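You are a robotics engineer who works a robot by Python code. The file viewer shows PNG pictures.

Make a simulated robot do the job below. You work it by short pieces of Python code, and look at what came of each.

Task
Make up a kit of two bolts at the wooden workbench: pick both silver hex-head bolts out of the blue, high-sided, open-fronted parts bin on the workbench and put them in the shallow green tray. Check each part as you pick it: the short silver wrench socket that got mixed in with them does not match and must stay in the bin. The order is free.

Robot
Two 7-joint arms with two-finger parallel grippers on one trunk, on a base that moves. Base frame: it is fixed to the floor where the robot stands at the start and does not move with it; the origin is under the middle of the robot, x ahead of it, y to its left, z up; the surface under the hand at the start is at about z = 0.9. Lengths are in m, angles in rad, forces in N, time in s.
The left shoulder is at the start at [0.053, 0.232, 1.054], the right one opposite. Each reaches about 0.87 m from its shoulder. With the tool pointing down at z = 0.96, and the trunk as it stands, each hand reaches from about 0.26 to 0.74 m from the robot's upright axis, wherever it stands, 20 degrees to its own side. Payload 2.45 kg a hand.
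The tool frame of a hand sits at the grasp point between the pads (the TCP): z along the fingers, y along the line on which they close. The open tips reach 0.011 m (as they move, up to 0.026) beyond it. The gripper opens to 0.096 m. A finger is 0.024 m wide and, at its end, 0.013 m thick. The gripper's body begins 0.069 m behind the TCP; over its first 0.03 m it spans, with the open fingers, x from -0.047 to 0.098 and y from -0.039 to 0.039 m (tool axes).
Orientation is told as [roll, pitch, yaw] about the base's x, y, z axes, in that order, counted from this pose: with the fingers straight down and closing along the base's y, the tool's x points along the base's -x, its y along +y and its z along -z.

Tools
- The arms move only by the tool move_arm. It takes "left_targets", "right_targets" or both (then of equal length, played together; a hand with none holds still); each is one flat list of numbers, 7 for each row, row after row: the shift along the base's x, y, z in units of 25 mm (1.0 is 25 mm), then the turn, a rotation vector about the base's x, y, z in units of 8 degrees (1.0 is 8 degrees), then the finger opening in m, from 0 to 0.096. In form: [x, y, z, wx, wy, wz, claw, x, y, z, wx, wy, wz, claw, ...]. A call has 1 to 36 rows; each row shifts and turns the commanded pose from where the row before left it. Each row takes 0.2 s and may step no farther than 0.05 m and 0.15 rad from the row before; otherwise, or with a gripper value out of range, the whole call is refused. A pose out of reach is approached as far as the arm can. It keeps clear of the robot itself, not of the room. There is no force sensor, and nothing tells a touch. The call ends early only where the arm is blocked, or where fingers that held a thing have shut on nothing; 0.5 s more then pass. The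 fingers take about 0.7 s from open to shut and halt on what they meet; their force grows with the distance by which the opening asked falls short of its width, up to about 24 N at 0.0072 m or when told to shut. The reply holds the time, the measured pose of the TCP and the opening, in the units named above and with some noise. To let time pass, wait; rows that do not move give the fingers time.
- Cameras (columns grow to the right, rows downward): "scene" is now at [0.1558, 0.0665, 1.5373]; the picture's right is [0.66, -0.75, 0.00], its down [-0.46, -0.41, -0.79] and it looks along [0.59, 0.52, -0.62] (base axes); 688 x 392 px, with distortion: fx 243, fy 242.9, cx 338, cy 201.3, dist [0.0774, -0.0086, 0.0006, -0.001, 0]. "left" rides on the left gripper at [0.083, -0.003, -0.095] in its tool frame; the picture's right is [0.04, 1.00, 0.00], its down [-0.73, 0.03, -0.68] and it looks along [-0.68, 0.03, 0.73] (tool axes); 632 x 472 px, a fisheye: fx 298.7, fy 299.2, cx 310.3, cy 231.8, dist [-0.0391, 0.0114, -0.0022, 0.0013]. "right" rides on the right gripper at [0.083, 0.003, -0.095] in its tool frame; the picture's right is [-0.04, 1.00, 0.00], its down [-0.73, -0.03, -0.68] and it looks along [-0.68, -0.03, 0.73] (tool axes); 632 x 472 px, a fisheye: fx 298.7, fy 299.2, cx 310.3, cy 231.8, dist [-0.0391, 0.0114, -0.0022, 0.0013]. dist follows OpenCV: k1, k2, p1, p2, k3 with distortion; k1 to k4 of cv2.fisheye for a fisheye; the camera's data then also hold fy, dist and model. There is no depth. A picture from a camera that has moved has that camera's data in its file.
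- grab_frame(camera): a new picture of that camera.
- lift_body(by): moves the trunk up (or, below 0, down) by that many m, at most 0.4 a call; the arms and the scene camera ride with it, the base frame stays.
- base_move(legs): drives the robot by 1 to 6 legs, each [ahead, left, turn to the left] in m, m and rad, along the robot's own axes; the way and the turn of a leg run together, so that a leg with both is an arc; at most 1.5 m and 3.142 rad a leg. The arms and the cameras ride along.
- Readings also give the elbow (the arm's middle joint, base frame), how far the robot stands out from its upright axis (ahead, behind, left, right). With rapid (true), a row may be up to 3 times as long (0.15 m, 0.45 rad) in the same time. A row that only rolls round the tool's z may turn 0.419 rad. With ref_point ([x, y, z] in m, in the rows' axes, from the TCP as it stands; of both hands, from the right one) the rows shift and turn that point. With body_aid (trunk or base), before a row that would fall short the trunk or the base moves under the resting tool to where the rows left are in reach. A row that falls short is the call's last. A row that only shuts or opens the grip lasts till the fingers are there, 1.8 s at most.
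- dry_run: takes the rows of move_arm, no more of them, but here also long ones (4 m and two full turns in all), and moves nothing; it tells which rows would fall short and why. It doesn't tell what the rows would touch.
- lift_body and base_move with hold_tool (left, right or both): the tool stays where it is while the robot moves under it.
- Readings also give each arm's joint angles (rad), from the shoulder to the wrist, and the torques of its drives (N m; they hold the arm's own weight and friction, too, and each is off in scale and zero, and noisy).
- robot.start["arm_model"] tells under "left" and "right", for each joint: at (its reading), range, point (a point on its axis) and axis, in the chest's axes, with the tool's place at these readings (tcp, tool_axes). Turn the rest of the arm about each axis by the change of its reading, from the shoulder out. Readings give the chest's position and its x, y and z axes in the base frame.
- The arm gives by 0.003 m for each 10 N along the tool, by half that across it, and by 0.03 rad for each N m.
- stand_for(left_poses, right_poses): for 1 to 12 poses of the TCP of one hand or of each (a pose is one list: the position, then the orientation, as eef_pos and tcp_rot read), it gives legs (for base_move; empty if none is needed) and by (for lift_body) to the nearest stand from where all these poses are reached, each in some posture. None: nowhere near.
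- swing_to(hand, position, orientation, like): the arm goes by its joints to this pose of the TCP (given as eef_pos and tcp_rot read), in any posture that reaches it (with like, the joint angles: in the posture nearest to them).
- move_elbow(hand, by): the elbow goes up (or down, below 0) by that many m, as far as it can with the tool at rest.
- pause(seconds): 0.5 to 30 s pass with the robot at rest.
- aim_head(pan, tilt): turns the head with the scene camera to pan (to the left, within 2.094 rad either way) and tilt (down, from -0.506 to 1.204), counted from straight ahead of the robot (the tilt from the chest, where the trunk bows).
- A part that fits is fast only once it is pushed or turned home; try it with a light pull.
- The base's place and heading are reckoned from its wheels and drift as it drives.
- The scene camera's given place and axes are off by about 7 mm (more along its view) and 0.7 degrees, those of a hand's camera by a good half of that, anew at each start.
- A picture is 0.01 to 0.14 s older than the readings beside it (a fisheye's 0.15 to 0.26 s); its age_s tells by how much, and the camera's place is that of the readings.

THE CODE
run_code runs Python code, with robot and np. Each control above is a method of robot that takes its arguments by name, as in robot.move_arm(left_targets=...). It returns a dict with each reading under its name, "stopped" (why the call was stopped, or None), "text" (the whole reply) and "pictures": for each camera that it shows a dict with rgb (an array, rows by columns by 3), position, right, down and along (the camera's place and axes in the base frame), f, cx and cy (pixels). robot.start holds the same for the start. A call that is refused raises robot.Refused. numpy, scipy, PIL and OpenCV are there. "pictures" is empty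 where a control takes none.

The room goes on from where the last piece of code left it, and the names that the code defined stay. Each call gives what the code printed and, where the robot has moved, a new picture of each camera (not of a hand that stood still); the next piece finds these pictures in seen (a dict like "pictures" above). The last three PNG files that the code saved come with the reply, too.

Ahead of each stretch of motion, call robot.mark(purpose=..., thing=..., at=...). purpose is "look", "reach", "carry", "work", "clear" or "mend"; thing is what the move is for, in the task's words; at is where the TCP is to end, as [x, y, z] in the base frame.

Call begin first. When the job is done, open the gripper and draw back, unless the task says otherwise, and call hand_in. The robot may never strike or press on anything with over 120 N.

Request:
begin()

```text
The code runs in /workdir/runs/start0.
t: 0.0
left_eef_pos: [0.3499, 0.4733, 1.12]
left_tcp_rot: [0.0, 0.001, 0.002]
left_finger_gap: 0.0959
left_joint angles: [0.34, 2.079, 0.222, 1.761, 2.161, -1.841, 0.284]
left_joint torques: [6.68, 13.49, 6.72, -3.37, 0.06, -0.13, -0.06]
left_elbow: [0.0507, 0.5263, 1.2278]
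right_eef_pos: [0.4454, 0.0776, 1.2162]
right_tcp_rot: [0.001, 0.002, -0.001]
right_finger_gap: 0.0958
right_joint angles: [2.433, -0.08, -1.447, 0.918, -1.005, 2.007, -1.969]
right_joint torques: [13.96, 6.71, 5.35, -4.01, 0.1, 0.24, -0.21]
right_elbow: [0.3095, -0.1747, 1.2765]
trunk travel left (down, up): [-0.223, 0.343]
robot x, y, heading: [-0.0019, 0.0039, -0.003]
stands out: [0.496, 0.311, 0.609, 0.289]
chest position: [0.0381, 0.0034, 1.0563]
chest axes: [[0.9869, -0.0005, -0.1611], [0.0, 1.0, -0.0034], [0.1611, 0.0033, 0.9869]]
head pan, tilt: [0.721, 0.658]
at 0 s; pictures: scene, right, left
```

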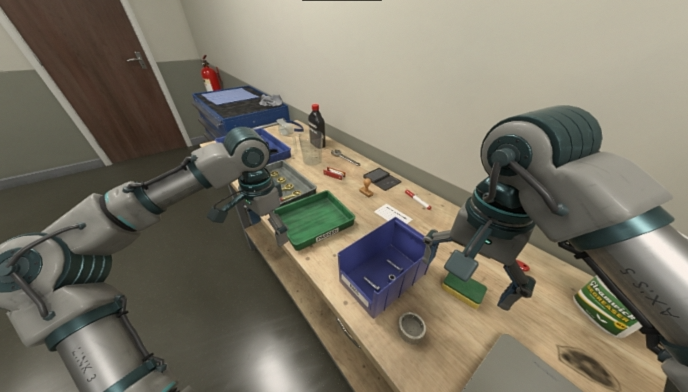

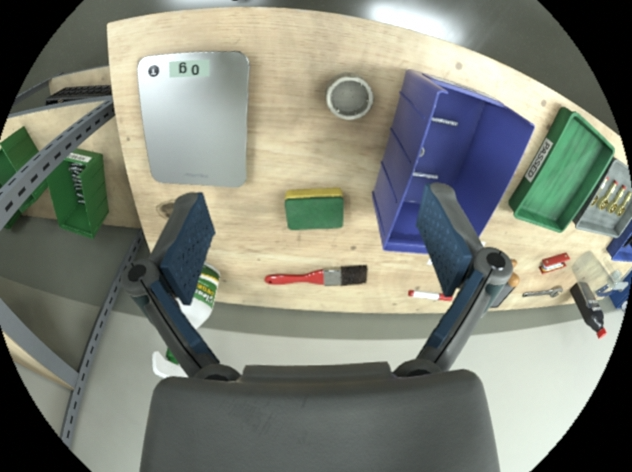

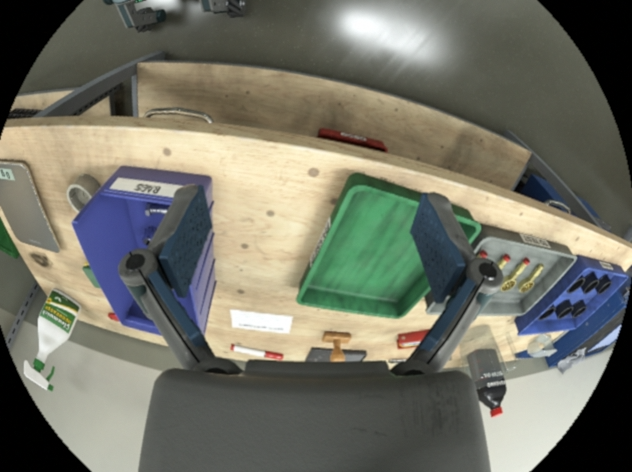

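```python
import cv2, json
from PIL import Image
S=robot.start
for k,v in S.items():
    if k not in('pictures',): print(k, str(v)[:1500])
for k,p in S['pictures'].items():
    print(k,{a:(b if a!='rgb' else b.shape) for a,b in p.items()})
def crop(p,box,sc,name):
    im=Image.fromarray(p['rgb']).crop(box); im=im.resize((int(im.width*sc),int(im.height*sc)),Image.BICUBIC); im.save(name)
crop(S['pictures']['scene'],(260,170,460,340),5,'a.png')
crop(S['pictures']['right'],(340,50,560,270),4,'b.png')
crop(S['pictures']['left'],(60,150,260,350),4,'c.png')
```

```text
stopped None
text t: 0.0
left_eef_pos: [0.3499, 0.4733, 1.12]
left_tcp_rot: [0.0, 0.001, 0.002]
left_finger_gap: 0.0959
left_joint angles: [0.34, 2.079, 0.222, 1.761, 2.161, -1.841, 0.284]
left_joint torques: [6.68, 13.49, 6.72, -3.37, 0.06, -0.13, -0.06]
left_elbow: [0.0507, 0.5263, 1.2278]
right_eef_pos: [0.4454, 0.0776, 1.2162]
right_tcp_rot: [0.001, 0.002, -0.001]
right_finger_gap: 0.0958
right_joint angles: [2.433, -0.08, -1.447, 0.918, -1.005, 2.007, -1.969]
right_joint torques: [13.96, 6.71, 5.35, -4.01, 0.1, 0.24, -0.21]
right_elbow: [0.3095, -0.1747, 1.2765]
trunk travel left (down, up): [-0.223, 0.343]
robot x, y, heading: [-0.0019, 0.0039, -0.003]
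stands out: [0.496, 0.311, 0.609, 0.289]
chest position: [0.0381, 0.0034, 1.0563]
chest axes: [[0.9869, -0.0005, -0.1611], [0.0, 1.0, -0.0034], [0.1611, 0.0033, 0.9869]]
head pan, tilt: [0.721, 0.658]
t 0.0
left_eef_pos [0.3499, 0.4733, 1.12]
left_tcp_rot [0.0, 0.001, 0.002]
left_finger_gap 0.0959
left_joint angles [0.34, 2.079, 0.222, 1.761, 2.161, -1.841, 0.284]
left_joint torques [6.68, 13.49, 6.72, -3.37, 0.06, -0.13, -0.06]
left_elbow [0.0507, 0.5263, 1.2278]
right_eef_pos [0.4454, 0.0776, 1.2162]
right_tcp_rot [0.001, 0.002, -0.001]
right_finger_gap 0.0958
right_joint angles [2.433, -0.08, -1.447, 0.918, -1.005, 2.007, -1.969]
right_joint torques [13.96, 6.71, 5.35, -4.01, 0.1, 0.24, -0.21]
right_elbow [0.3095, -0.1747, 1.2765]
trunk travel left (down, up) [-0.223, 0.343]
robot x, y, heading [-0.0019, 0.0039, -0.003]
stands out [0.496, 0.311, 0.609, 0.289]
chest position [0.0381, 0.0034, 1.0563]
chest axes [[0.9869, -0.0005, -0.1611], [0.0, 1.0, -0.0034], [0.1611, 0.0033, 0.9869]]
head pan, tilt [0.721, 0.658]
arm_model {'left': {'at': [0.34121, 2.07886, 0.22235, 1.76086, 2.16089, -1.84167, 0.28484], 'range': [[-1.15192, 2.96706], [-0.40143, 2.56563], [-2.56563, 2.56563], [0.03491, 2.51327], [-2.86234, 2.86234], [-2.00713, 2.00713], [-3.00197, 3.00197]], 'point': [[0.0158, 0.1579, 0.0013], [0.0157, 0.2288, 0.0015], [-0.0012, 0.3186, 0.049], [-0.0149, 0.5248, 0.1752], [0.0731, 0.5227, 0.2339], [0.2602, 0.4643, 0.3232], [0.2693, 0.4647, 0.269]], 'axis': [[0.0005, -1.0, -0.0033], [0.9411, -0.0006, 0.3381], [0.165, -0.8721, -0.4608], [0.4954, 0.4772, -0.7258], [-0.8687, 0.2713, -0.4145], [-0.275, -0.96, -0.0522], [-0.1646, -0.0065, 0.9863]], 'slides': [False, False, False, False, False, False, False], 'tcp': [0.2942, 0.4656, 0.1194], 'tool_axes': [[-0.9864, -0.0013, -0.1646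], [-0.0023, 1.0, 0.0062], [0.1646, 0.0065, -0.9863]]}, 'right': {'at': [2.43247, -0.08098, -1.44653, 0.91752, -1.00479, 2.0073, -1.96838], 'range': [[-1.15192, 2.96706], [-0.40143, 2.56563], [-2.56563, 2.56563], [0.03491, 2.51327], [-2.86234, 2.86234], [-2.00713, 2.00713], [-3.00197, 3.00197]], 'point': [[0.016, -0.165, 0.0002], [0.016, -0.2359, 0.0], [0.0825, -0.2278, 0.0781], [0.2333, -0.1789, 0.2612], [0.2796, -0.1108, 0.3277], [0.3391, 0.0687, 0.431], [0.348, 0.069, 0.3767]], 'axis': [[0.0005, -1.0, -0.0033], [0.7614, 0.0026, -0.6483], [0.6461, 0.0787, 0.7592], [-0.749, -0.1261, 0.6505], [0.2761, 0.8331, 0.4793], [-0.9101, 0.387, -0.1484], [0.1634, 0.006, -0.9865]], 'slides': [False, False, False, False, False, False, Fal
scene {'position': array([0.1558, 0.0665, 1.5373]), 'right': array([ 6.595e-01, -7.517e-01,  1.000e-04]), 'down': array([-0.4629, -0.4061, -0.7879]), 'along': array([ 0.5923,  0.5196, -0.6158]), 'f': 243.0, 'cx': 338.0, 'cy': 201.3, 'fy': 242.9, 'dist': array([ 0.0774, -0.0086,  0.0006, -0.001 ,  0.    ]), 'model': 'radial', 'age_s': 0.055, 'rgb': (392, 688, 3)}
right {'position': array([0.3641, 0.0807, 1.3126]), 'right': array([ 3.900e-02,  9.992e-01, -3.000e-04]), 'down': array([ 0.7354, -0.0285,  0.6771]), 'along': array([ 0.6765, -0.0266, -0.7359]), 'f': 298.7, 'cx': 310.3, 'cy': 231.8, 'fy': 299.2, 'dist': array([-0.0391,  0.0114, -0.0022,  0.0013]), 'model': 'fisheye', 'age_s': 0.187, 'rgb': (472, 632, 3)}
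left {'position': array([0.2669, 0.468 , 1.2148]), 'right': array([-4.040e-02,  9.991e-01, -8.000e-04]), 'down': array([0.7331, 0.0302, 0.6795]), 'along': array([ 0.679 ,  0.0268, -0.7337]), 'f': 298.7, 'cx': 310.3, 'cy': 231.8, 'fy': 299.2, 'dist': array([-0.0391,  0.0114, -0.0022,  0.0013]), 'model': 'fisheye', 'age_s': 0.167, 'rgb': (472, 632, 3)}
at 0 s; pictures: a.png, b.png, c.png
```

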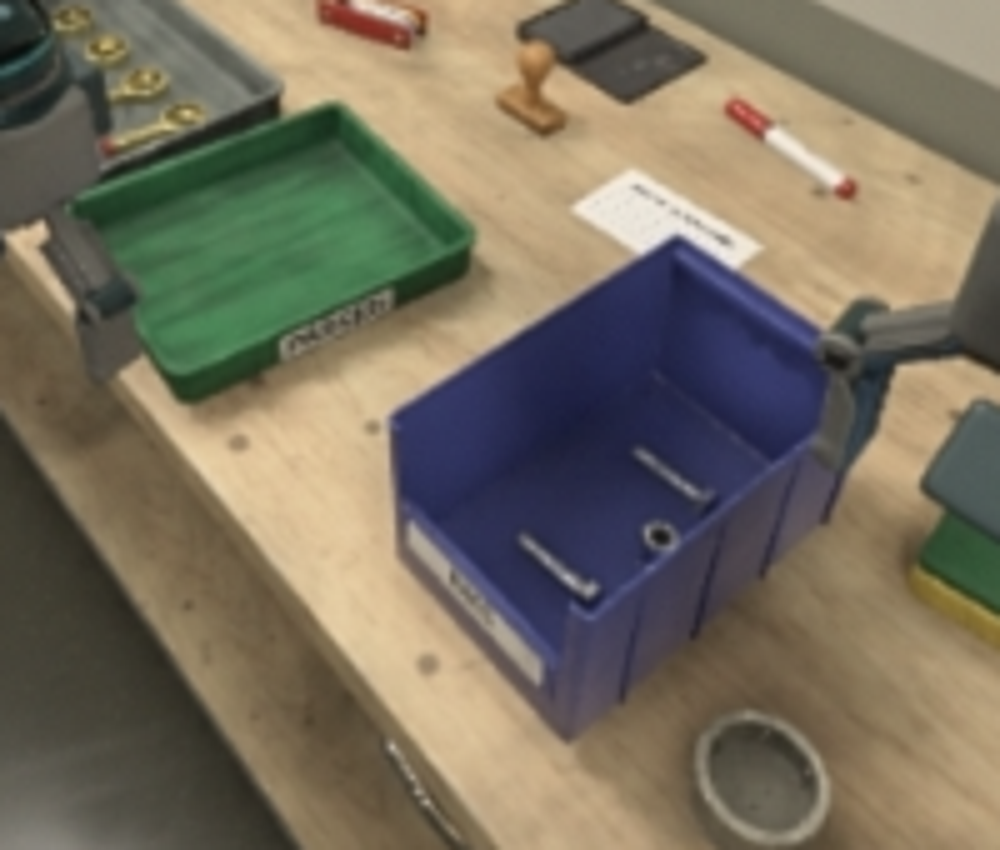

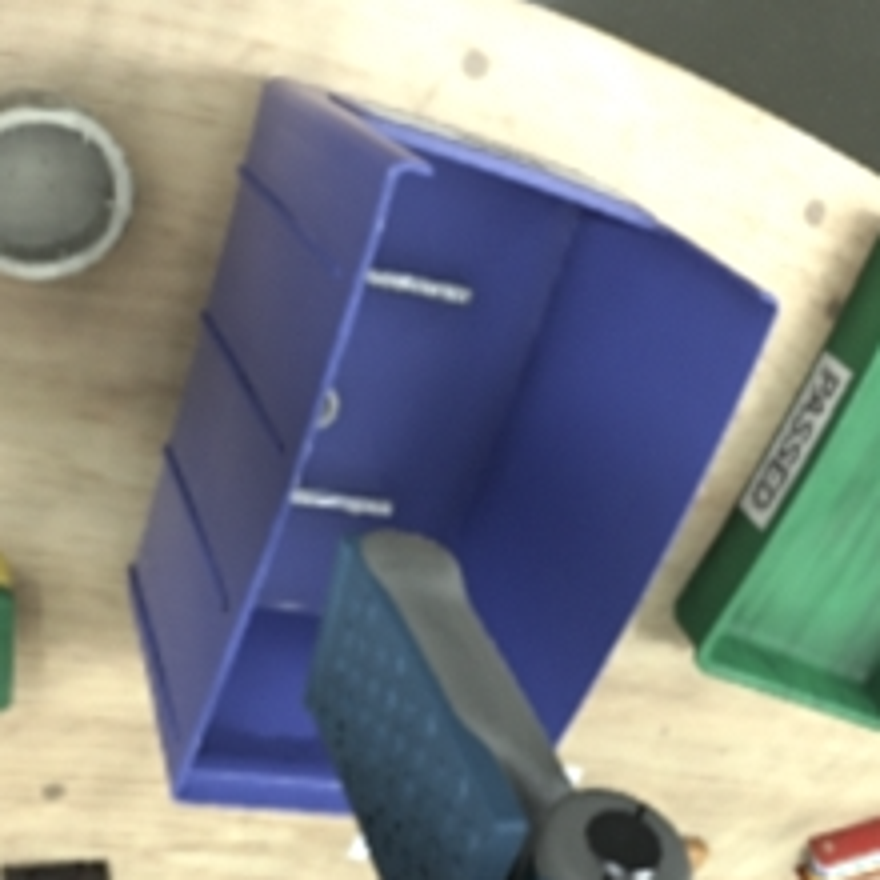

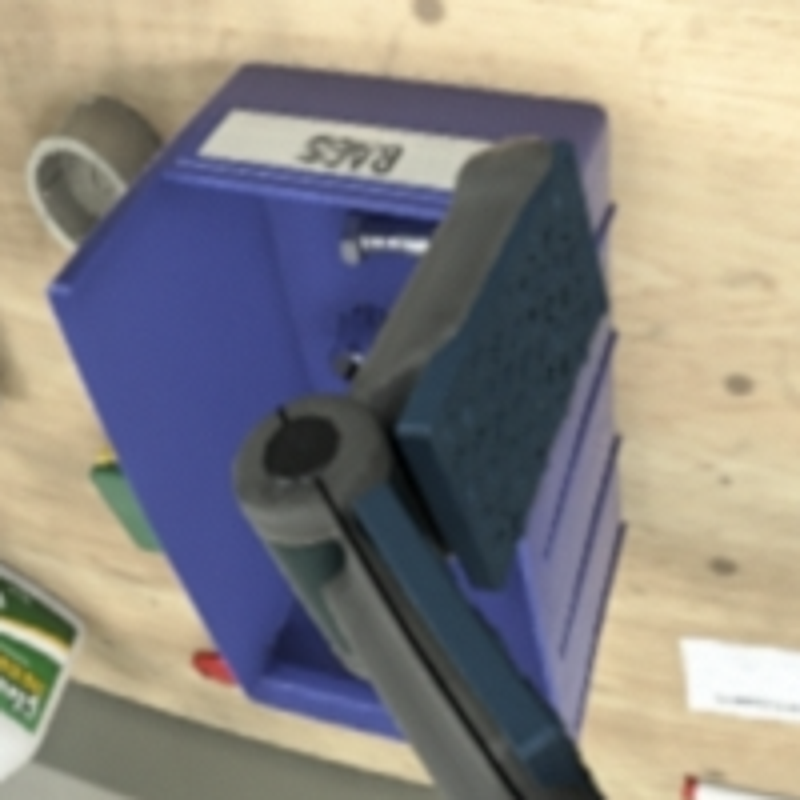

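```python
def KD(p): return np.array([[p['f'],0,p['cx']],[0,p['fy'],p['cy']],[0,0,1.]]), np.array(p['dist'],float)
def Rc(p): return np.array([p['right'],p['down'],p['along']],float)
def ray(p,u,v):
    K,D=KD(p); pt=np.array([[[u,v]]],float)
    n=(cv2.fisheye.undistortPoints(pt,K,D) if p['model']=='fisheye' else cv2.undistortPoints(pt,K,D))[0,0]
    d=Rc(p).T@np.array([n[0],n[1],1.]); return np.array(p['position'],float), d/np.linalg.norm(d)
def proj(p,X):
    X=np.atleast_2d(np.array(X,float)); K,D=KD(p); C=(X-np.array(p['position']))@Rc(p).T
    if p['model']=='fisheye':
        r=np.hypot(C[:,0],C[:,1]); th=np.arctan2(r,C[:,2]); td=th*(1+D[0]*th**2+D[1]*th**4+D[2]*th**6+D[3]*th**8)
        return np.c_[K[0,0]*td*C[:,0]/r+K[0,2],K[1,1]*td*C[:,1]/r+K[1,2]]
    return cv2.projectPoints(C,np.zeros(3),np.zeros(3),K,D)[0][:,0]
def onz(p,u,v,z):
    o,d=ray(p,u,v); return o+d*(z-o[2])/d[2]
def tri(*obs):
    A=np.zeros((3,3));b=np.zeros(3);rs=[]
    for p,u,v in obs:
        o,d=ray(p,u,v); M=np.eye(3)-np.outer(d,d); A+=M;b+=M@o;rs.append((o,M))
    X=np.linalg.solve(A,b); return X.round(4),[round(float(np.linalg.norm(M@(X-o))),4) for o,M in rs]
P0=S['pictures']; sc,rc,lc=P0['scene'],P0['right'],P0['left']
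A=lambda x,y:(sc,260+x/5-.5,170+y/5-.5)
B=lambda x,y:(rc,340+x/4-.5,50+y/4-.5)
C=lambda x,y:(lc,60+x/4-.5,150+y/4-.5)
print('front right top',tri(A(577,610),B(398,162),C(52,292)))
print('front left top',tri(A(393,418),B(775,305)))
print('back right top',tri(B(178,798),C(250,702)))
print('front right bottom',tri(A(570,742),B(272,78),C(245,65)))
print('front left bottom',tri(A(398,556),C(605,105)))
print('bolt1 tip',tri(A(522,540),B(470,295)))
print('bolt2 tip',tri(A(637,452),B(392,509)))
print('bolt1 head',tri(A(590,592),C(350,248)))
print('socket',tri(A(660,535),B(320,408)))
print('knot1',tri(A(428,662),B(476,63),C(428,8)))
print('knot2',tri(A(373,427),B(814,212),(lc,270,213)))
for n,(u,v) in dict(t1=(185,390),t2=(474,235),t3=(335,100),t4=(70,205)).items():
    print(n,[onz(*A(u,v),z).round(3) for z in (.9,.93)])
crop(lc,(280,150,520,340),4,'a.png')
crop(rc,(490,90,632,250),5,'b.png')
```

```text
front right top (array([0.4413, 0.2102, 1.0272]), [0.0074, 0.0049, 0.0029])
front left top (array([0.4554, 0.3294, 1.0548]), [0.0048, 0.0048])
back right top (array([0.6633, 0.1727, 1.0268]), [0.0003, 0.0003])
front right bottom (array([0.446 , 0.2102, 0.9046]), [0.01, 0.006, 0.0045])
front left bottom (array([0.4751, 0.3465, 0.8977]), [0.0069, 0.0069])
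bolt1 tip (array([0.4977, 0.2727, 0.9654]), [0.0027, 0.0027])
bolt2 tip (array([0.5766, 0.2524, 0.98  ]), [0.0037, 0.0037])
bolt1 head (array([0.5202, 0.2418, 0.9172]), [0.0062, 0.0062])
socket (array([0.5262, 0.2095, 1.    ]), [0.0025, 0.0025])
knot1 (array([0.43  , 0.2909, 0.9044]), [0.01, 0.0057, 0.0048])
knot2 (array([0.472 , 0.4115, 0.9658]), [0.0398, 0.0313, 0.0207])
t1 [array([0.483, 0.542, 0.9  ]), array([0.468, 0.519, 0.93 ])]
t2 [array([0.738, 0.492, 0.9  ]), array([0.711, 0.472, 0.93 ])]
t3 [array([0.8  , 0.701, 0.9  ]), array([0.769, 0.671, 0.93 ])]
t4 [array([0.552, 0.76 , 0.9  ]), array([0.533, 0.728, 0.93 ])]
at 0 s; pictures: a.png, b.png
```

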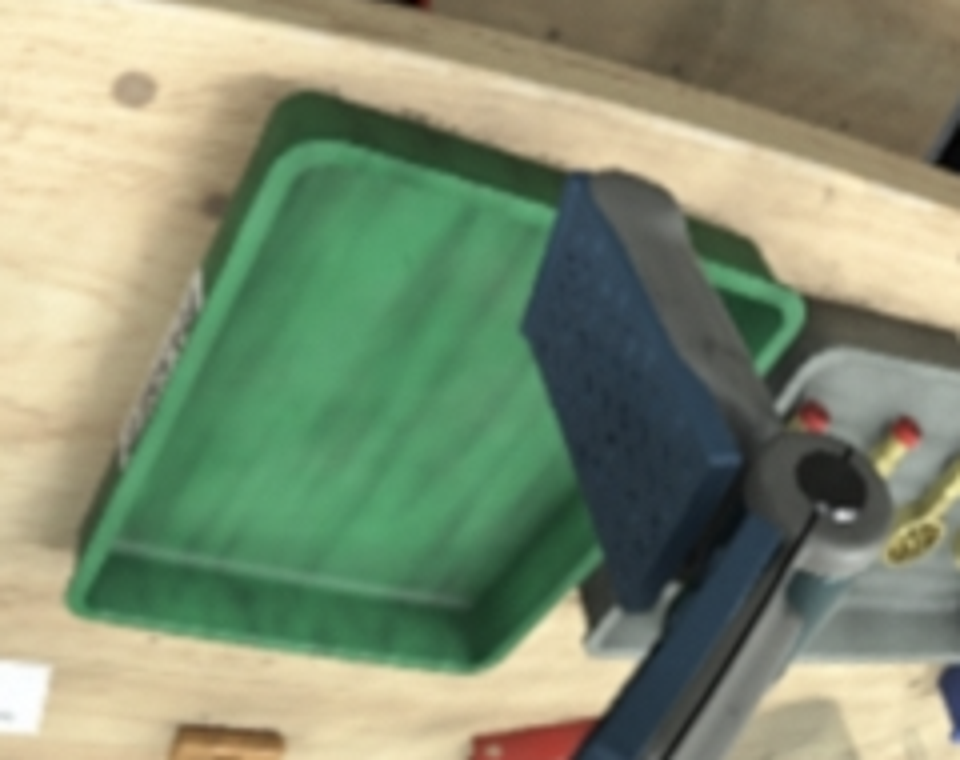

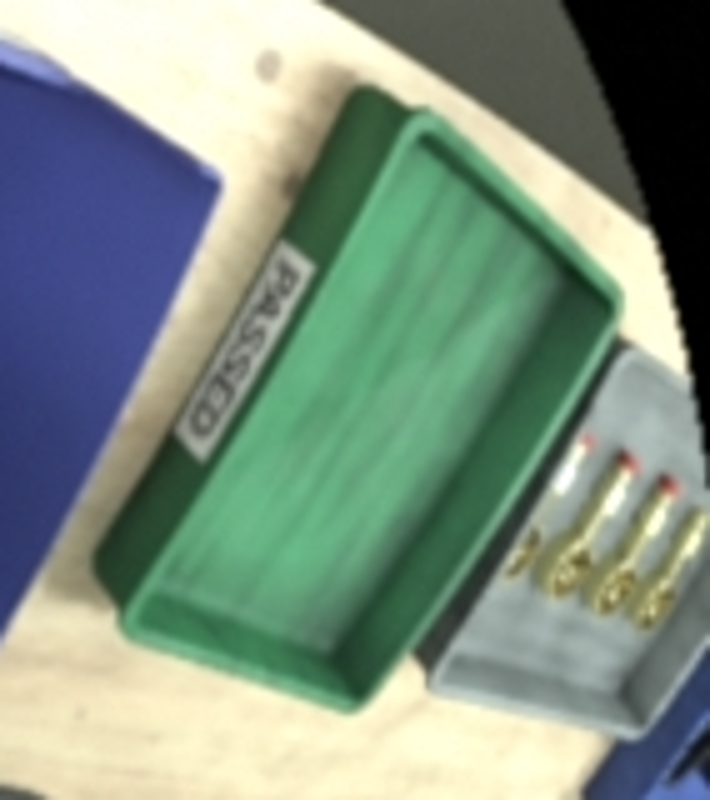

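```python
L2=lambda x,y:(lc,280+x/4-.5,150+y/4-.5)
R2=lambda x,y:(rc,490+x/5-.5,90+y/5-.5)
print('knot3',tri(A(238,442),R2(267,66),L2(133,88)))
print('tray FR top',tri(A(178,375),R2(417,113),L2(295,148)))
print('tray BR top',tri(A(474,235),R2(125,630),L2(72,607)))
print('tray BL top',tri(A(335,102),R2(352,712),L2(482,668)))
print('tray FL top',tri(R2(622,300),L2(802,300)))
for n,obs in dict(b1tip=[A(522,540),B(470,295)],b1head=[A(590,592),C(350,248)],b2tip=[A(637,452),B(392,509)],b2head=[A(706,497)],sock=[A(660,535),B(320,408)]).items():
    print(n,[onz(*o,.912).round(3) for o in obs])
for n,obs in dict(FRt=[A(577,610),B(398,162),C(52,292)],FLt=[A(393,418),B(775,305)],BLt=[A(677,238)],BRt=[B(178,798),C(250,702)]).items():
    print(n,[onz(*o,1.027).round(3) for o in obs])
for n,obs in dict(FRb=[A(570,742),B(272,78),C(245,65)],FLb=[A(398,556),C(605,105)],BRb=[A(828,522),B(132,568)]).items():
    print(n,[onz(*o,.9).round(3) for o in obs])
print(S['arm_model'])
```

```text
knot3 (array([0.461 , 0.4768, 0.9053]), [0.0116, 0.006, 0.0059])
tray FR top (array([0.4533, 0.5206, 0.9445]), [0.0111, 0.0062, 0.0053])
tray BR top (array([0.6852, 0.4634, 0.9414]), [0.0117, 0.0073, 0.0057])
tray BL top (array([0.7448, 0.659 , 0.9355]), [0.0124, 0.0086, 0.0044])
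tray FL top (array([0.4968, 0.7128, 0.9408]), [0.0002, 0.0002])
b1tip [array([0.532, 0.294, 0.912]), array([0.516, 0.299, 0.912])]
b1head [array([0.53 , 0.245, 0.912]), array([0.517, 0.239, 0.912])]
b2tip [array([0.633, 0.278, 0.912]), array([0.616, 0.284, 0.912])]
b2head [array([0.631, 0.229, 0.912])]
sock [array([0.589, 0.235, 0.912]), array([0.569, 0.243, 0.912])]
FRt [array([0.45 , 0.212, 1.027]), array([0.436, 0.209, 1.027]), array([0.438, 0.213, 1.027])]
FLt [array([0.478, 0.349, 1.027]), array([0.461, 0.351, 1.027])]
BLt [array([0.704, 0.31 , 1.027])]
BRt [array([0.663, 0.173, 1.027]), array([0.662, 0.173, 1.027])]
FRb [array([0.459, 0.209, 0.9  ]), array([0.441, 0.213, 0.9  ]), array([0.444, 0.21 , 0.9  ])]
FLb [array([0.482, 0.348, 0.9  ]), array([0.466, 0.348, 0.9  ])]
BRb [array([0.674, 0.168, 0.9  ]), array([0.654, 0.175, 0.9  ])]
{'left': {'at': [0.34121, 2.07886, 0.22235, 1.76086, 2.16089, -1.84167, 0.28484], 'range': [[-1.15192, 2.96706], [-0.40143, 2.56563], [-2.56563, 2.56563], [0.03491, 2.51327], [-2.86234, 2.86234], [-2.00713, 2.00713], [-3.00197, 3.00197]], 'point': [[0.0158, 0.1579, 0.0013], [0.0157, 0.2288, 0.0015], [-0.0012, 0.3186, 0.049], [-0.0149, 0.5248, 0.1752], [0.0731, 0.5227, 0.2339], [0.2602, 0.4643, 0.3232], [0.2693, 0.4647, 0.269]], 'axis': [[0.0005, -1.0, -0.0033], [0.9411, -0.0006, 0.3381], [0.165, -0.8721, -0.4608], [0.4954, 0.4772, -0.7258], [-0.8687, 0.2713, -0.4145], [-0.275, -0.96, -0.0522], [-0.1646, -0.0065, 0.9863]], 'slides': [False, False, False, False, False, False, False], 'tcp': [0.2942, 0.4656, 0.1194], 'tool_axes': [[-0.9864, -0.0013, -0.1646], [-0.0023, 1.0, 0.0062], [0.1646, 0.0065, -0.9863]]}, 'right': {'at': [2.43247, -0.08098, -1.44653, 0.91752, -1.00479, 2.0073, -1.96838], 'range': [[-1.15192, 2.96706], [-0.40143,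 2.56563], [-2.56563, 2.56563], [0.03491, 2.51327], [-2.86234, 2.86234], [-2.00713, 2.00713], [-3.00197, 3.00197]], 'point': [[0.016, -0.165, 0.0002], [0.016, -0.2359, 0.0], [0.0825, -0.2278, 0.0781], [0.2333, -0.1789, 0.2612], [0.2796, -0.1108, 0.3277], [0.3391, 0.0687, 0.431], [0.348, 0.069, 0.3767]], 'axis': [[0.0005, -1.0, -0.0033], [0.7614, 0.0026, -0.6483], [0.6461, 0.0787, 0.7592], [-0.749, -0.1261, 0.6505], [0.2761, 0.8331, 0.4793], [-0.9101, 0.387, -0.1484], [0.1634, 0.006, -0.9865]], 'slides': [False, False, False, False, False, False, False], 'tcp': [0.3728, 0.0699, 0.2272], 'tool_axes': [[-0.9866, -0.0003, -0.1634], [-0.0012, 1.0, 0.0058], [0.1634, 0.006, -0.9865]]}}
at 0 s; pictures: none, as the robot has not moved
```

```python
from scipy.spatial.transform import Rotation as Rot
R0=np.diag([-1.,1,-1])
def Rtool(rpy): return Rot.from_euler('xyz',rpy).as_matrix()@R0
def totool(st,hand,X): return Rtool(st[hand+'_tcp_rot']).T@(np.array(X)-np.array(st[hand+'_eef_pos']))
def toolplane(st,hand,p,u,v,x):
    o,d=ray(p,u,v); o=totool(st,hand,o); d=Rtool(st[hand+'_tcp_rot']).T@d
    return o+d*(x-o[0])/d[0]
sc2=robot.grab_frame(camera='scene')['pictures']['scene']
crop(sc2,(410,160,560,320),6,'a.png')
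crop(sc2,(195,120,305,260),6,'b.png')
crop(rc,(110,170,530,400),3,'c.png')
```

```text
at 0 s; pictures: a.png, b.png, c.png
```

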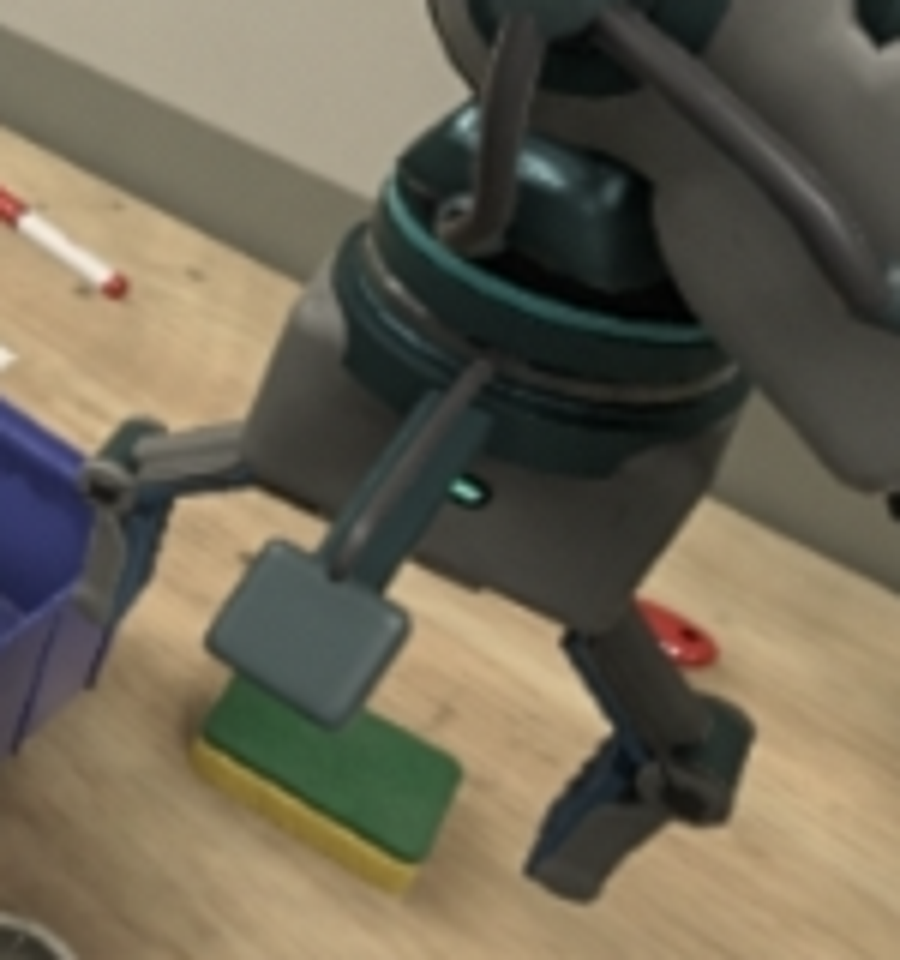

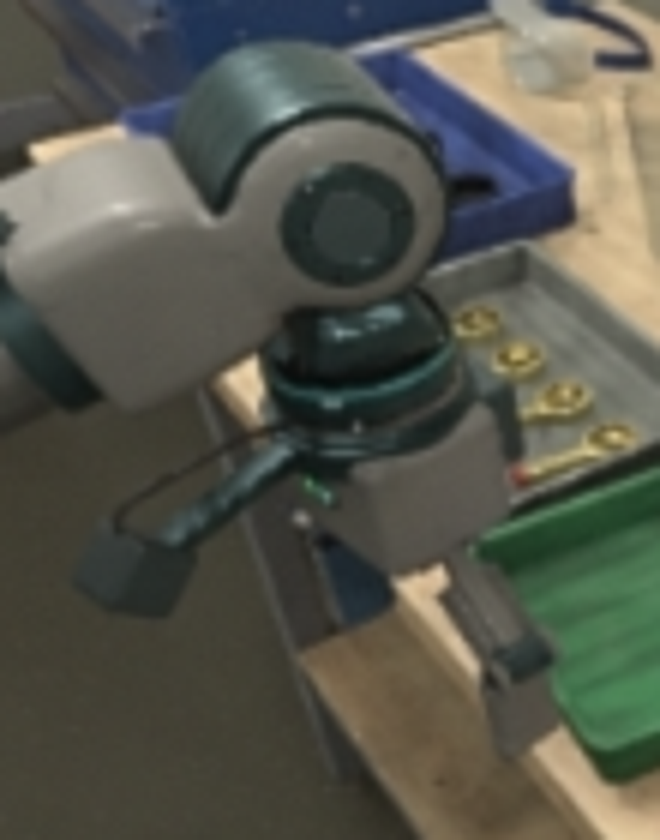

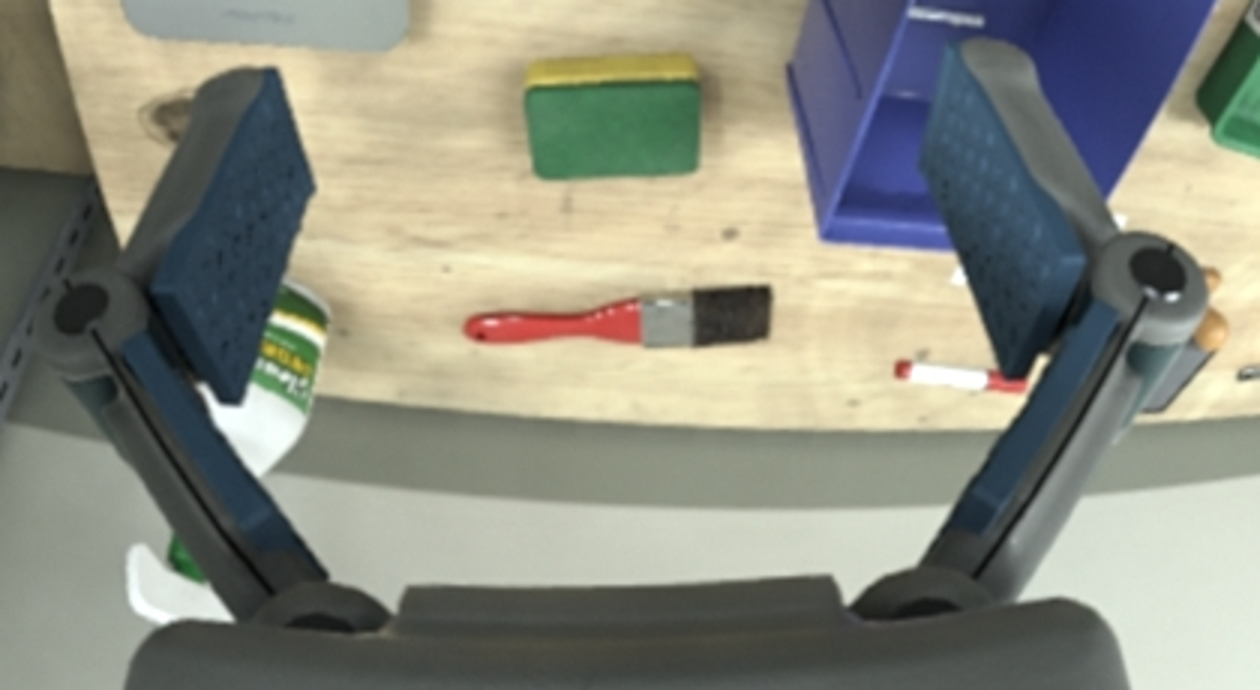

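```python
G=lambda x,y:(rc,110+x/3-.5,170+y/3-.5)
for n,(x,y,pl) in dict(tipL=(275,68,.012),tipLfar=(315,188,-.012),tipLout=(200,85,.012),padtopL=(175,290,.012),knL=(82,307,.012),knLout=(35,320,.012),baseL=(318,630,.012),tipR=(950,45,.012),tipRfar=(920,165,-.012),tipRout=(1030,55,.012),knR=(1158,272,.012),knRout=(1205,285,.012),baseR=(925,615,.012),bodyL=(140,635,.02),bodyR=(1100,615,.02)).items():
    print(n,toolplane(S,'right',*G(x,y),pl).round(4))
H=lambda x,y:(sc,410+x/6-.5,160+y/6-.5)
for n,(x,y,pl) in dict(camA=(207,640,.098),camB=(338,728,.098),camC=(275,540,.08),camD=(408,622,.08),knL=(108,485,.012),knR=(690,795,.012),tipR=(530,875,.012),ringL=(335,265,0),ringR=(748,395,0)).items():
    print(n,toolplane(S,'right',*H(x,y),pl).round(4))
```

```text
tipL [ 0.012  -0.0477  0.0067]
tipLfar [-0.012  -0.0474  0.0067]
tipLout [ 0.012  -0.0594  0.0037]
padtopL [ 0.012  -0.0482 -0.0362]
knL [ 0.012  -0.0606 -0.0392]
knLout [ 0.012  -0.0671 -0.0415]
baseL [ 0.012  -0.0231 -0.0738]
tipR [0.012  0.0511 0.0075]
tipRfar [-0.012   0.0511  0.0082]
tipRout [0.012  0.0637 0.0052]
knR [ 0.012   0.0649 -0.038 ]
knRout [ 0.012   0.071  -0.0407]
baseR [ 0.012   0.0268 -0.0735]
bodyL [ 0.02   -0.0349 -0.079 ]
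bodyR [ 0.02    0.0384 -0.0787]
camA [ 0.098   0.0121 -0.1116]
camB [ 0.098  -0.01   -0.1085]
camC [ 0.08    0.0106 -0.1229]
camD [ 0.08   -0.0114 -0.1199]
knL [ 0.012   0.0553 -0.0499]
knR [ 0.012  -0.0649 -0.048 ]
tipR [ 0.012  -0.0528 -0.0027]
ringL [ 0.      0.0293 -0.1263]
ringR [ 0.     -0.0387 -0.1323]
at 0 s; pictures: none, as the robot has not moved
```

```python
def rows_for(p0,rpy0,g0,way,vmax=0.035,wmax=0.12):
    """way: list of (pos,rpy,gap[,step]) -> flat rows, piecewise linear"""
    out=[];p=np.array(p0,float);R=Rot.from_euler('xyz',rpy0);g=g0
    for w in way:
        q=np.array(w[0],float);Q=Rot.from_euler('xyz',w[1]);st=w[3] if len(w)>3 else vmax
        rv=(Q*R.inv()).as_rotvec(); n=int(max(1,np.ceil(np.linalg.norm(q-p)/st),np.ceil(np.linalg.norm(rv)/wmax)))
        for i in range(n): out+=list((q-p)/n/.025)+list(np.degrees(rv)/n/8)+[w[2]]
        p,R,g=q,Q,w[2]
    return [float(x) for x in out]
p0=S['left_eef_pos'];r0=S['left_tcp_rot']
for name,way in dict(
  b1=[([.51,.27,1.08],[0,0,0],.07,.1),([.516,.27,.925],[0,0,0],.07,.1),([.516,.27,1.08],[0,0,0],.07,.1),([.53,.57,1.05],[0,0,0],.07,.1),([.53,.57,.93],[0,0,0],.07,.05)],
  b2=[([.59,.26,1.08],[0,-.17,0],.07,.1),([.612,.258,.925],[0,-.17,0],.07,.1),([.59,.26,1.08],[0,-.17,0],.07,.1),([.56,.56,1.05],[0,-.17,0],.07,.1),([.57,.56,.93],[0,-.17,0],.07,.05)]).items():
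    r=robot.dry_run(left_targets=rows_for(p0,r0,.096,way)); print(name,r['text'])
print(onz(*B(200,760),1.027),onz(*B(178,798),1.027),onz(*B(335,775),1.027),onz(*B(345,812),1.027))
print(tri(A(402,500),B(655,222)),tri(B(330,98),C(175,165)))
```

```text
b1 every row is in reach
b2 every row is in reach
[0.64511998 0.17806908 1.027     ] [0.66347815 0.17273869 1.027     ] [0.65503528 0.2305518  1.027     ] [0.6747637  0.23938396 1.027     ]
(array([0.4533, 0.3203, 0.9988]), [0.0049, 0.0049]) (array([0.4393, 0.2157, 0.959 ]), [0.0048, 0.0048])
at 0 s; pictures: scene
```

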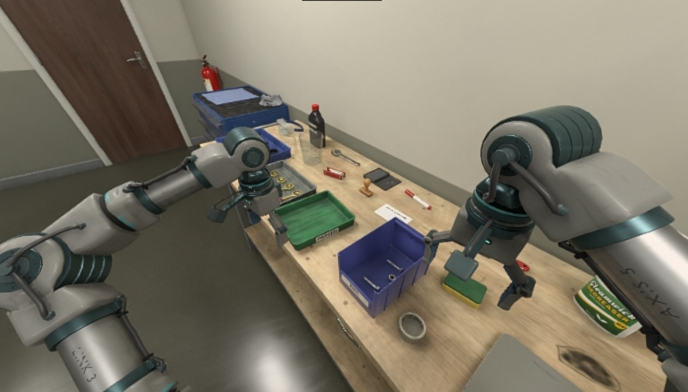

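```python
cmd=dict(p=np.array(S['left_eef_pos']),r=np.array(S['left_tcp_rot']),g=.096)
def go(way,dry=False,**kw):
    rows=rows_for(cmd['p'],cmd['r'],cmd['g'],way,**kw)
    if dry: return robot.dry_run(left_targets=rows)['text']
    r=robot.move_arm(left_targets=rows)
    cmd.update(p=np.array(way[-1][0],float),r=np.array(way[-1][1],float),g=way[-1][2])
    print('stopped',r['stopped']); print({k:r[k] for k in r if k.startswith('left') or k in('t','chest position')})
    return r
robot.mark(purpose='reach',thing='front silver hex-head bolt in the blue bin',at=[.516,.27,.925])
r1=go([([.51,.272,1.07],[0,0,0],.072)])
print(r1['text'])
```

```text
stopped None
{'t': 2.9, 'left_eef_pos': [0.5092, 0.2694, 1.0726], 'left_tcp_rot': [-0.002, 0.002, 0.002], 'left_finger_gap': 0.0718, 'left_joint angles': [-0.483, 2.442, 0.867, 1.587, 2.227, -1.566, 0.637], 'left_joint torques': [16.44, 5.83, 6.82, -4.44, 0.14, -0.21, -0.13], 'left_elbow': [0.2354, 0.4359, 1.2639], "left joints allow a turn about the tool's z of": [3.84, -2.443], 'chest position': [0.0384, 0.0016, 1.0558]}
t: 2.9
left_eef_pos: [0.5092, 0.2694, 1.0726]
left_tcp_rot: [-0.002, 0.002, 0.002]
left_finger_gap: 0.0718
left_joint angles: [-0.483, 2.442, 0.867, 1.587, 2.227, -1.566, 0.637]
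left_joint torques: [16.44, 5.83, 6.82, -4.44, 0.14, -0.21, -0.13]
left_elbow: [0.2354, 0.4359, 1.2639]
right_eef_pos: [0.4454, 0.0778, 1.216]
right_tcp_rot: [-0.001, 0.002, -0.001]
right_finger_gap: 0.0958
right_joint angles: [2.433, -0.086, -1.447, 0.915, -1.004, 2.009, -1.967]
right_joint torques: [13.69, 7.33, 5.35, -3.7, 0.11, 0.23, -0.19]
right_elbow: [0.3107, -0.1716, 1.2759]
left joints allow a turn about the tool's z of: [3.84, -2.443]
trunk travel left (down, up): [-0.223, 0.343]
robot x, y, heading: [-0.0019, 0.0039, -0.003]
stands out: [0.562, 0.311, 0.521, 0.291]
chest position: [0.0384, 0.0016, 1.0558]
chest axes: [[0.9869, -0.0004, -0.1615], [0.0001, 1.0, -0.0022], [0.1615, 0.0022, 0.9869]]
head pan, tilt: [0.721, 0.658]
at 3 s; pictures: scene, left
```

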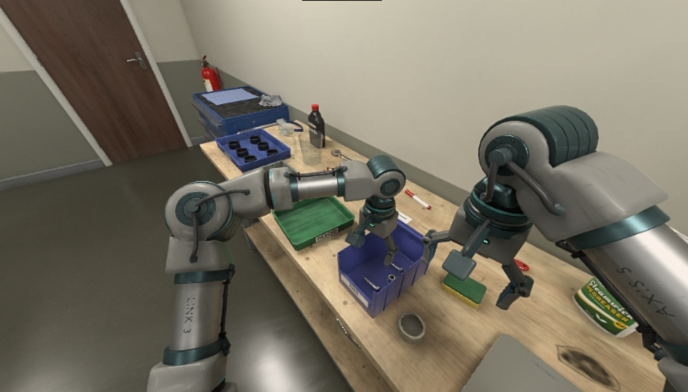

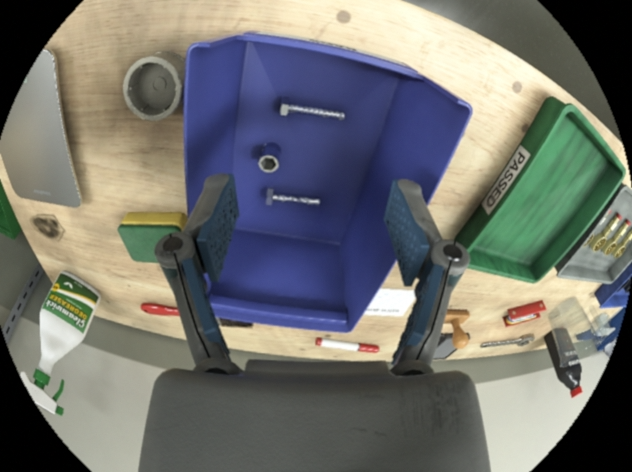

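```python
def avgframe(cam,n=5):
    ps=[robot.grab_frame(camera=cam) for _ in range(n)]
    p=dict(ps[-1]['pictures'][cam]); p['rgb']=np.mean([q['pictures'][cam]['rgb'] for q in ps],0).astype(np.uint8)
    for k in('position','right','down','along'): p[k]=np.mean([q['pictures'][cam][k] for q in ps],0)
    return p,ps[-1]
l1,st1=avgframe('left',2)
print(st1['text']); print({a:b for a,b in l1.items() if a!='rgb'})
crop(l1,(240,85,370,225),7,'a.png')
crop(l1,(170,10,490,340),3,'b.png')
```

```text
taken
{'position': array([0.4261, 0.2649, 1.1681]), 'right': array([-4.140e-02,  9.991e-01, -9.000e-04]), 'down': array([0.7332, 0.031 , 0.6792]), 'along': array([ 0.6786,  0.0274, -0.7339]), 'f': 298.7, 'cx': 310.3, 'cy': 231.8, 'fy': 299.2, 'dist': array([-0.0391,  0.0114, -0.0022,  0.0013]), 'model': 'fisheye', 'age_s': 0.157}
at 3 s; pictures: a.png, b.png
```

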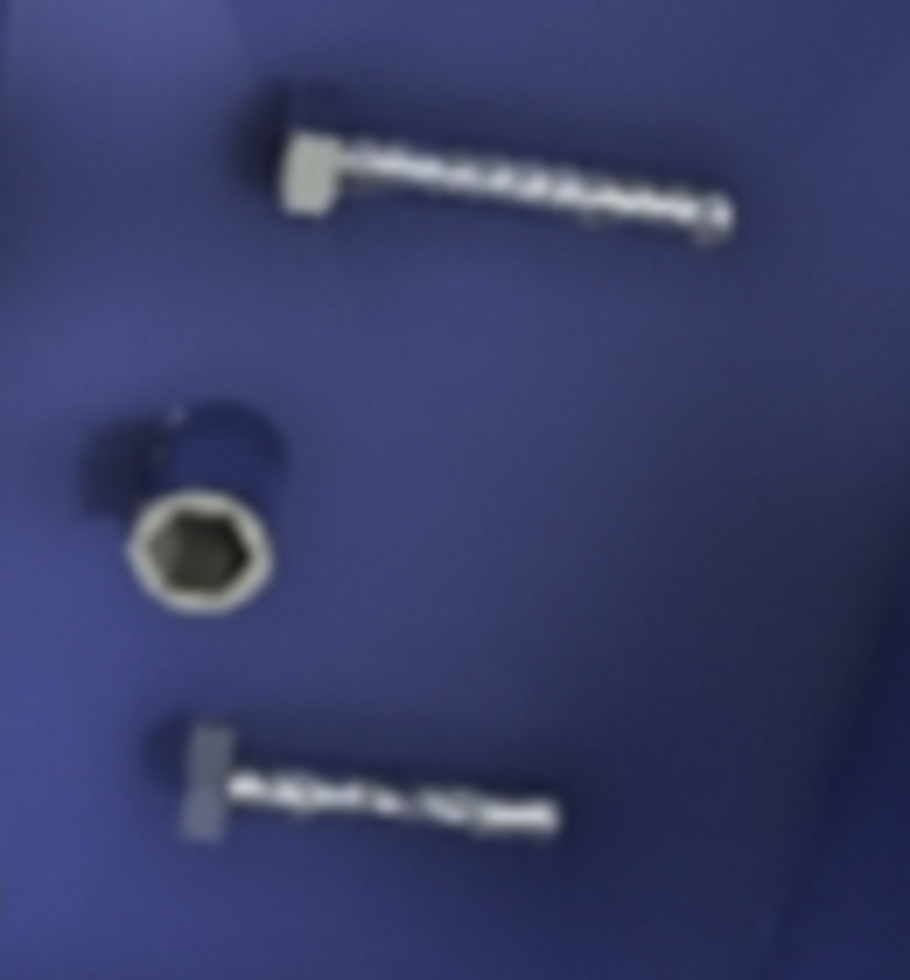

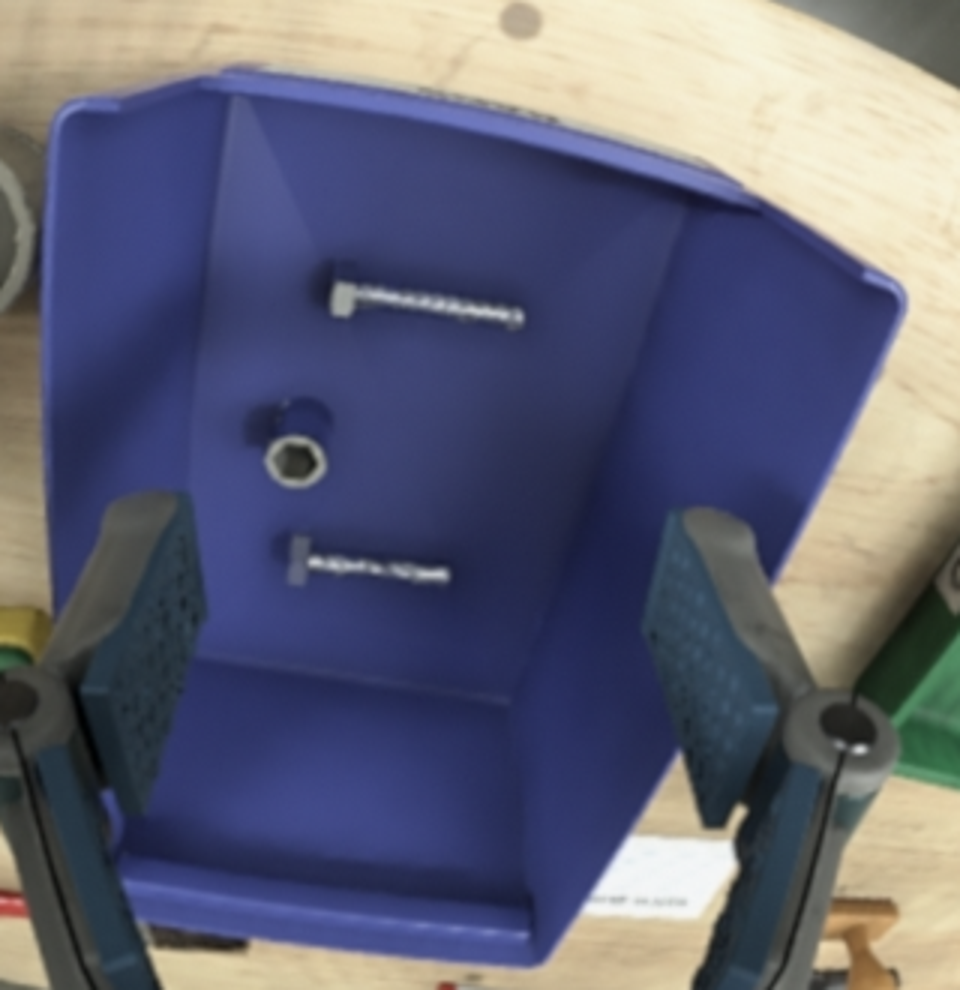

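```python
D=lambda x,y:(l1,240+x/7-.5,85+y/7-.5)
E=lambda x,y:(l1,170+x/3-.5,10+y/3-.5)
print('b1tip',tri(D(733,217),B(470,295)),'b2tip',tri(D(560,817),B(392,509)))
print('b1head',tri(D(310,175),C(350,250)))
print('knot1',tri(E(521,20),B(476,63),C(428,8)),tri(E(521,20),C(428,8)))
print('knot3',tri((l1,517,87),L2(133,88)))
print('FRt',tri(E(62,107),C(52,292)),tri(E(62,107),B(398,162)),'FLt',tri(E(903,292),B(775,305)))
for n,o in dict(b1head=D(283,153),b1tip=D(733,217),b2head=D(187,780),b2tip=D(560,817)).items(): print(n,onz(*o,.91).round(4))
print('socket',onz(*D(201,552),.93),onz(*D(222,452),.904))
for n,o in dict(FR=E(236,95),FL=E(690,208),BL=E(510,703),mR=E(188,485),BRish=E(200,658)).items(): print('floor',n,onz(*o,.904).round(4))
for n,o in dict(FR=E(62,125),mR=E(48,400),mR2=E(57,600),FL=E(893,302),mL=E(775,572),BLin=E(530,915),BRin=E(125,855),BLout=E(540,966)).items(): print('rim',n,onz(*o,1.027).round(4))
for n,(x,y,pl) in dict(tipL=(187,492,.012),tipLfar=(208,610,-.012),padtopL=(100,688,.012),knL=(12,703,.012),tipR=(672,512,.012),tipRfar=(643,628,-.012),padtopR=(755,708,.012),knR=(849,728,.012),knRout=(900,740,.012)).items():
    print(n,toolplane(r1,'left',*E(x,y),pl).round(4))
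```

```text
b1tip (array([0.5173, 0.2989, 0.9131]), [0.0016, 0.0016]) b2tip (array([0.6135, 0.2819, 0.9168]), [0.0007, 0.0007])
b1head (array([0.5126, 0.2448, 0.9192]), [0.001, 0.001])
knot1 (array([0.4263, 0.2923, 0.901 ]), [0.0013, 0.0016, 0.0004]) (array([0.4273, 0.292 , 0.9003]), [0.0003, 0.0003])
knot3 (array([0.4575, 0.4791, 0.9027]), [0.0015, 0.0015])
FRt (array([0.4402, 0.2078, 1.0235]), [0.0009, 0.0009]) (array([0.4379, 0.2087, 1.0266]), [0.0014, 0.0014]) FLt (array([0.4629, 0.3541, 1.0231]), [0.0007, 0.0007])
b1head [0.5136 0.2411 0.91  ]
b1tip [0.5201 0.2993 0.91  ]
b2head [0.6144 0.2251 0.91  ]
b2tip [0.6195 0.2826 0.91  ]
socket [0.56260225 0.23170353 0.93      ] [0.56096919 0.23162537 0.904     ]
floor FR [0.4522 0.2128 0.904 ]
floor FL [0.48   0.3472 0.904 ]
floor BL [0.6893 0.3123 0.904 ]
floor mR [0.5872 0.1891 0.904 ]
floor BRish [0.6692 0.184  0.904 ]
rim FR [0.4423 0.2083 1.027 ]
rim mR [0.4932 0.1991 1.027 ]
rim mR2 [0.5404 0.1913 1.027 ]
rim FL [0.4649 0.3501 1.027 ]
rim mL [0.5268 0.342  1.027 ]
rim BLin [0.657  0.3069 1.027 ]
rim BRin [0.6335 0.1879 1.027 ]
rim BLout [0.6904 0.3149 1.027 ]
tipL [ 0.012  -0.0376  0.0192]
tipLfar [-0.012  -0.037   0.0199]
padtopL [ 0.012  -0.0395 -0.0237]
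knL [ 0.012  -0.0502 -0.0268]
tipR [0.012  0.037  0.0181]
tipRfar [-0.012   0.037   0.0186]
padtopR [ 0.012   0.0383 -0.0241]
knR [ 0.012   0.0505 -0.0273]
knRout [ 0.012   0.0574 -0.0293]
at 3 s; pictures: none, as the robot has not moved
```

```python
def sync(r): cmd.update(p=np.array(r['left_eef_pos'],float),r=np.array(r['left_tcp_rot'],float))
sync(r1)
r2=go([([.5165,.270,1.03],[0,0,-.11],.072,.025),([.5165,.270,.955],[0,0,-.11],.072,.025)])
l2=robot.grab_frame(camera='left')['pictures']['left']
crop(l2,(190,100,440,280),4,'a.png')
```

```text
stopped None
{'t': 4.5, 'left_eef_pos': [0.5177, 0.27, 0.9529], 'left_tcp_rot': [0.002, 0.002, -0.108], 'left_finger_gap': 0.0718, 'left_joint angles': [-0.634, 2.4, 0.794, 1.737, 2.086, -1.325, 0.602], 'left_joint torques': [17.67, 4.07, 7.36, -2.92, 0.03, -0.09, -0.08], 'left_elbow': [0.2583, 0.4489, 1.228], "left joints allow a turn about the tool's z of": [3.665, -2.443], 'chest position': [0.0386, 0.0018, 1.0558]}
at 4 s; pictures: scene, left, a.png
```

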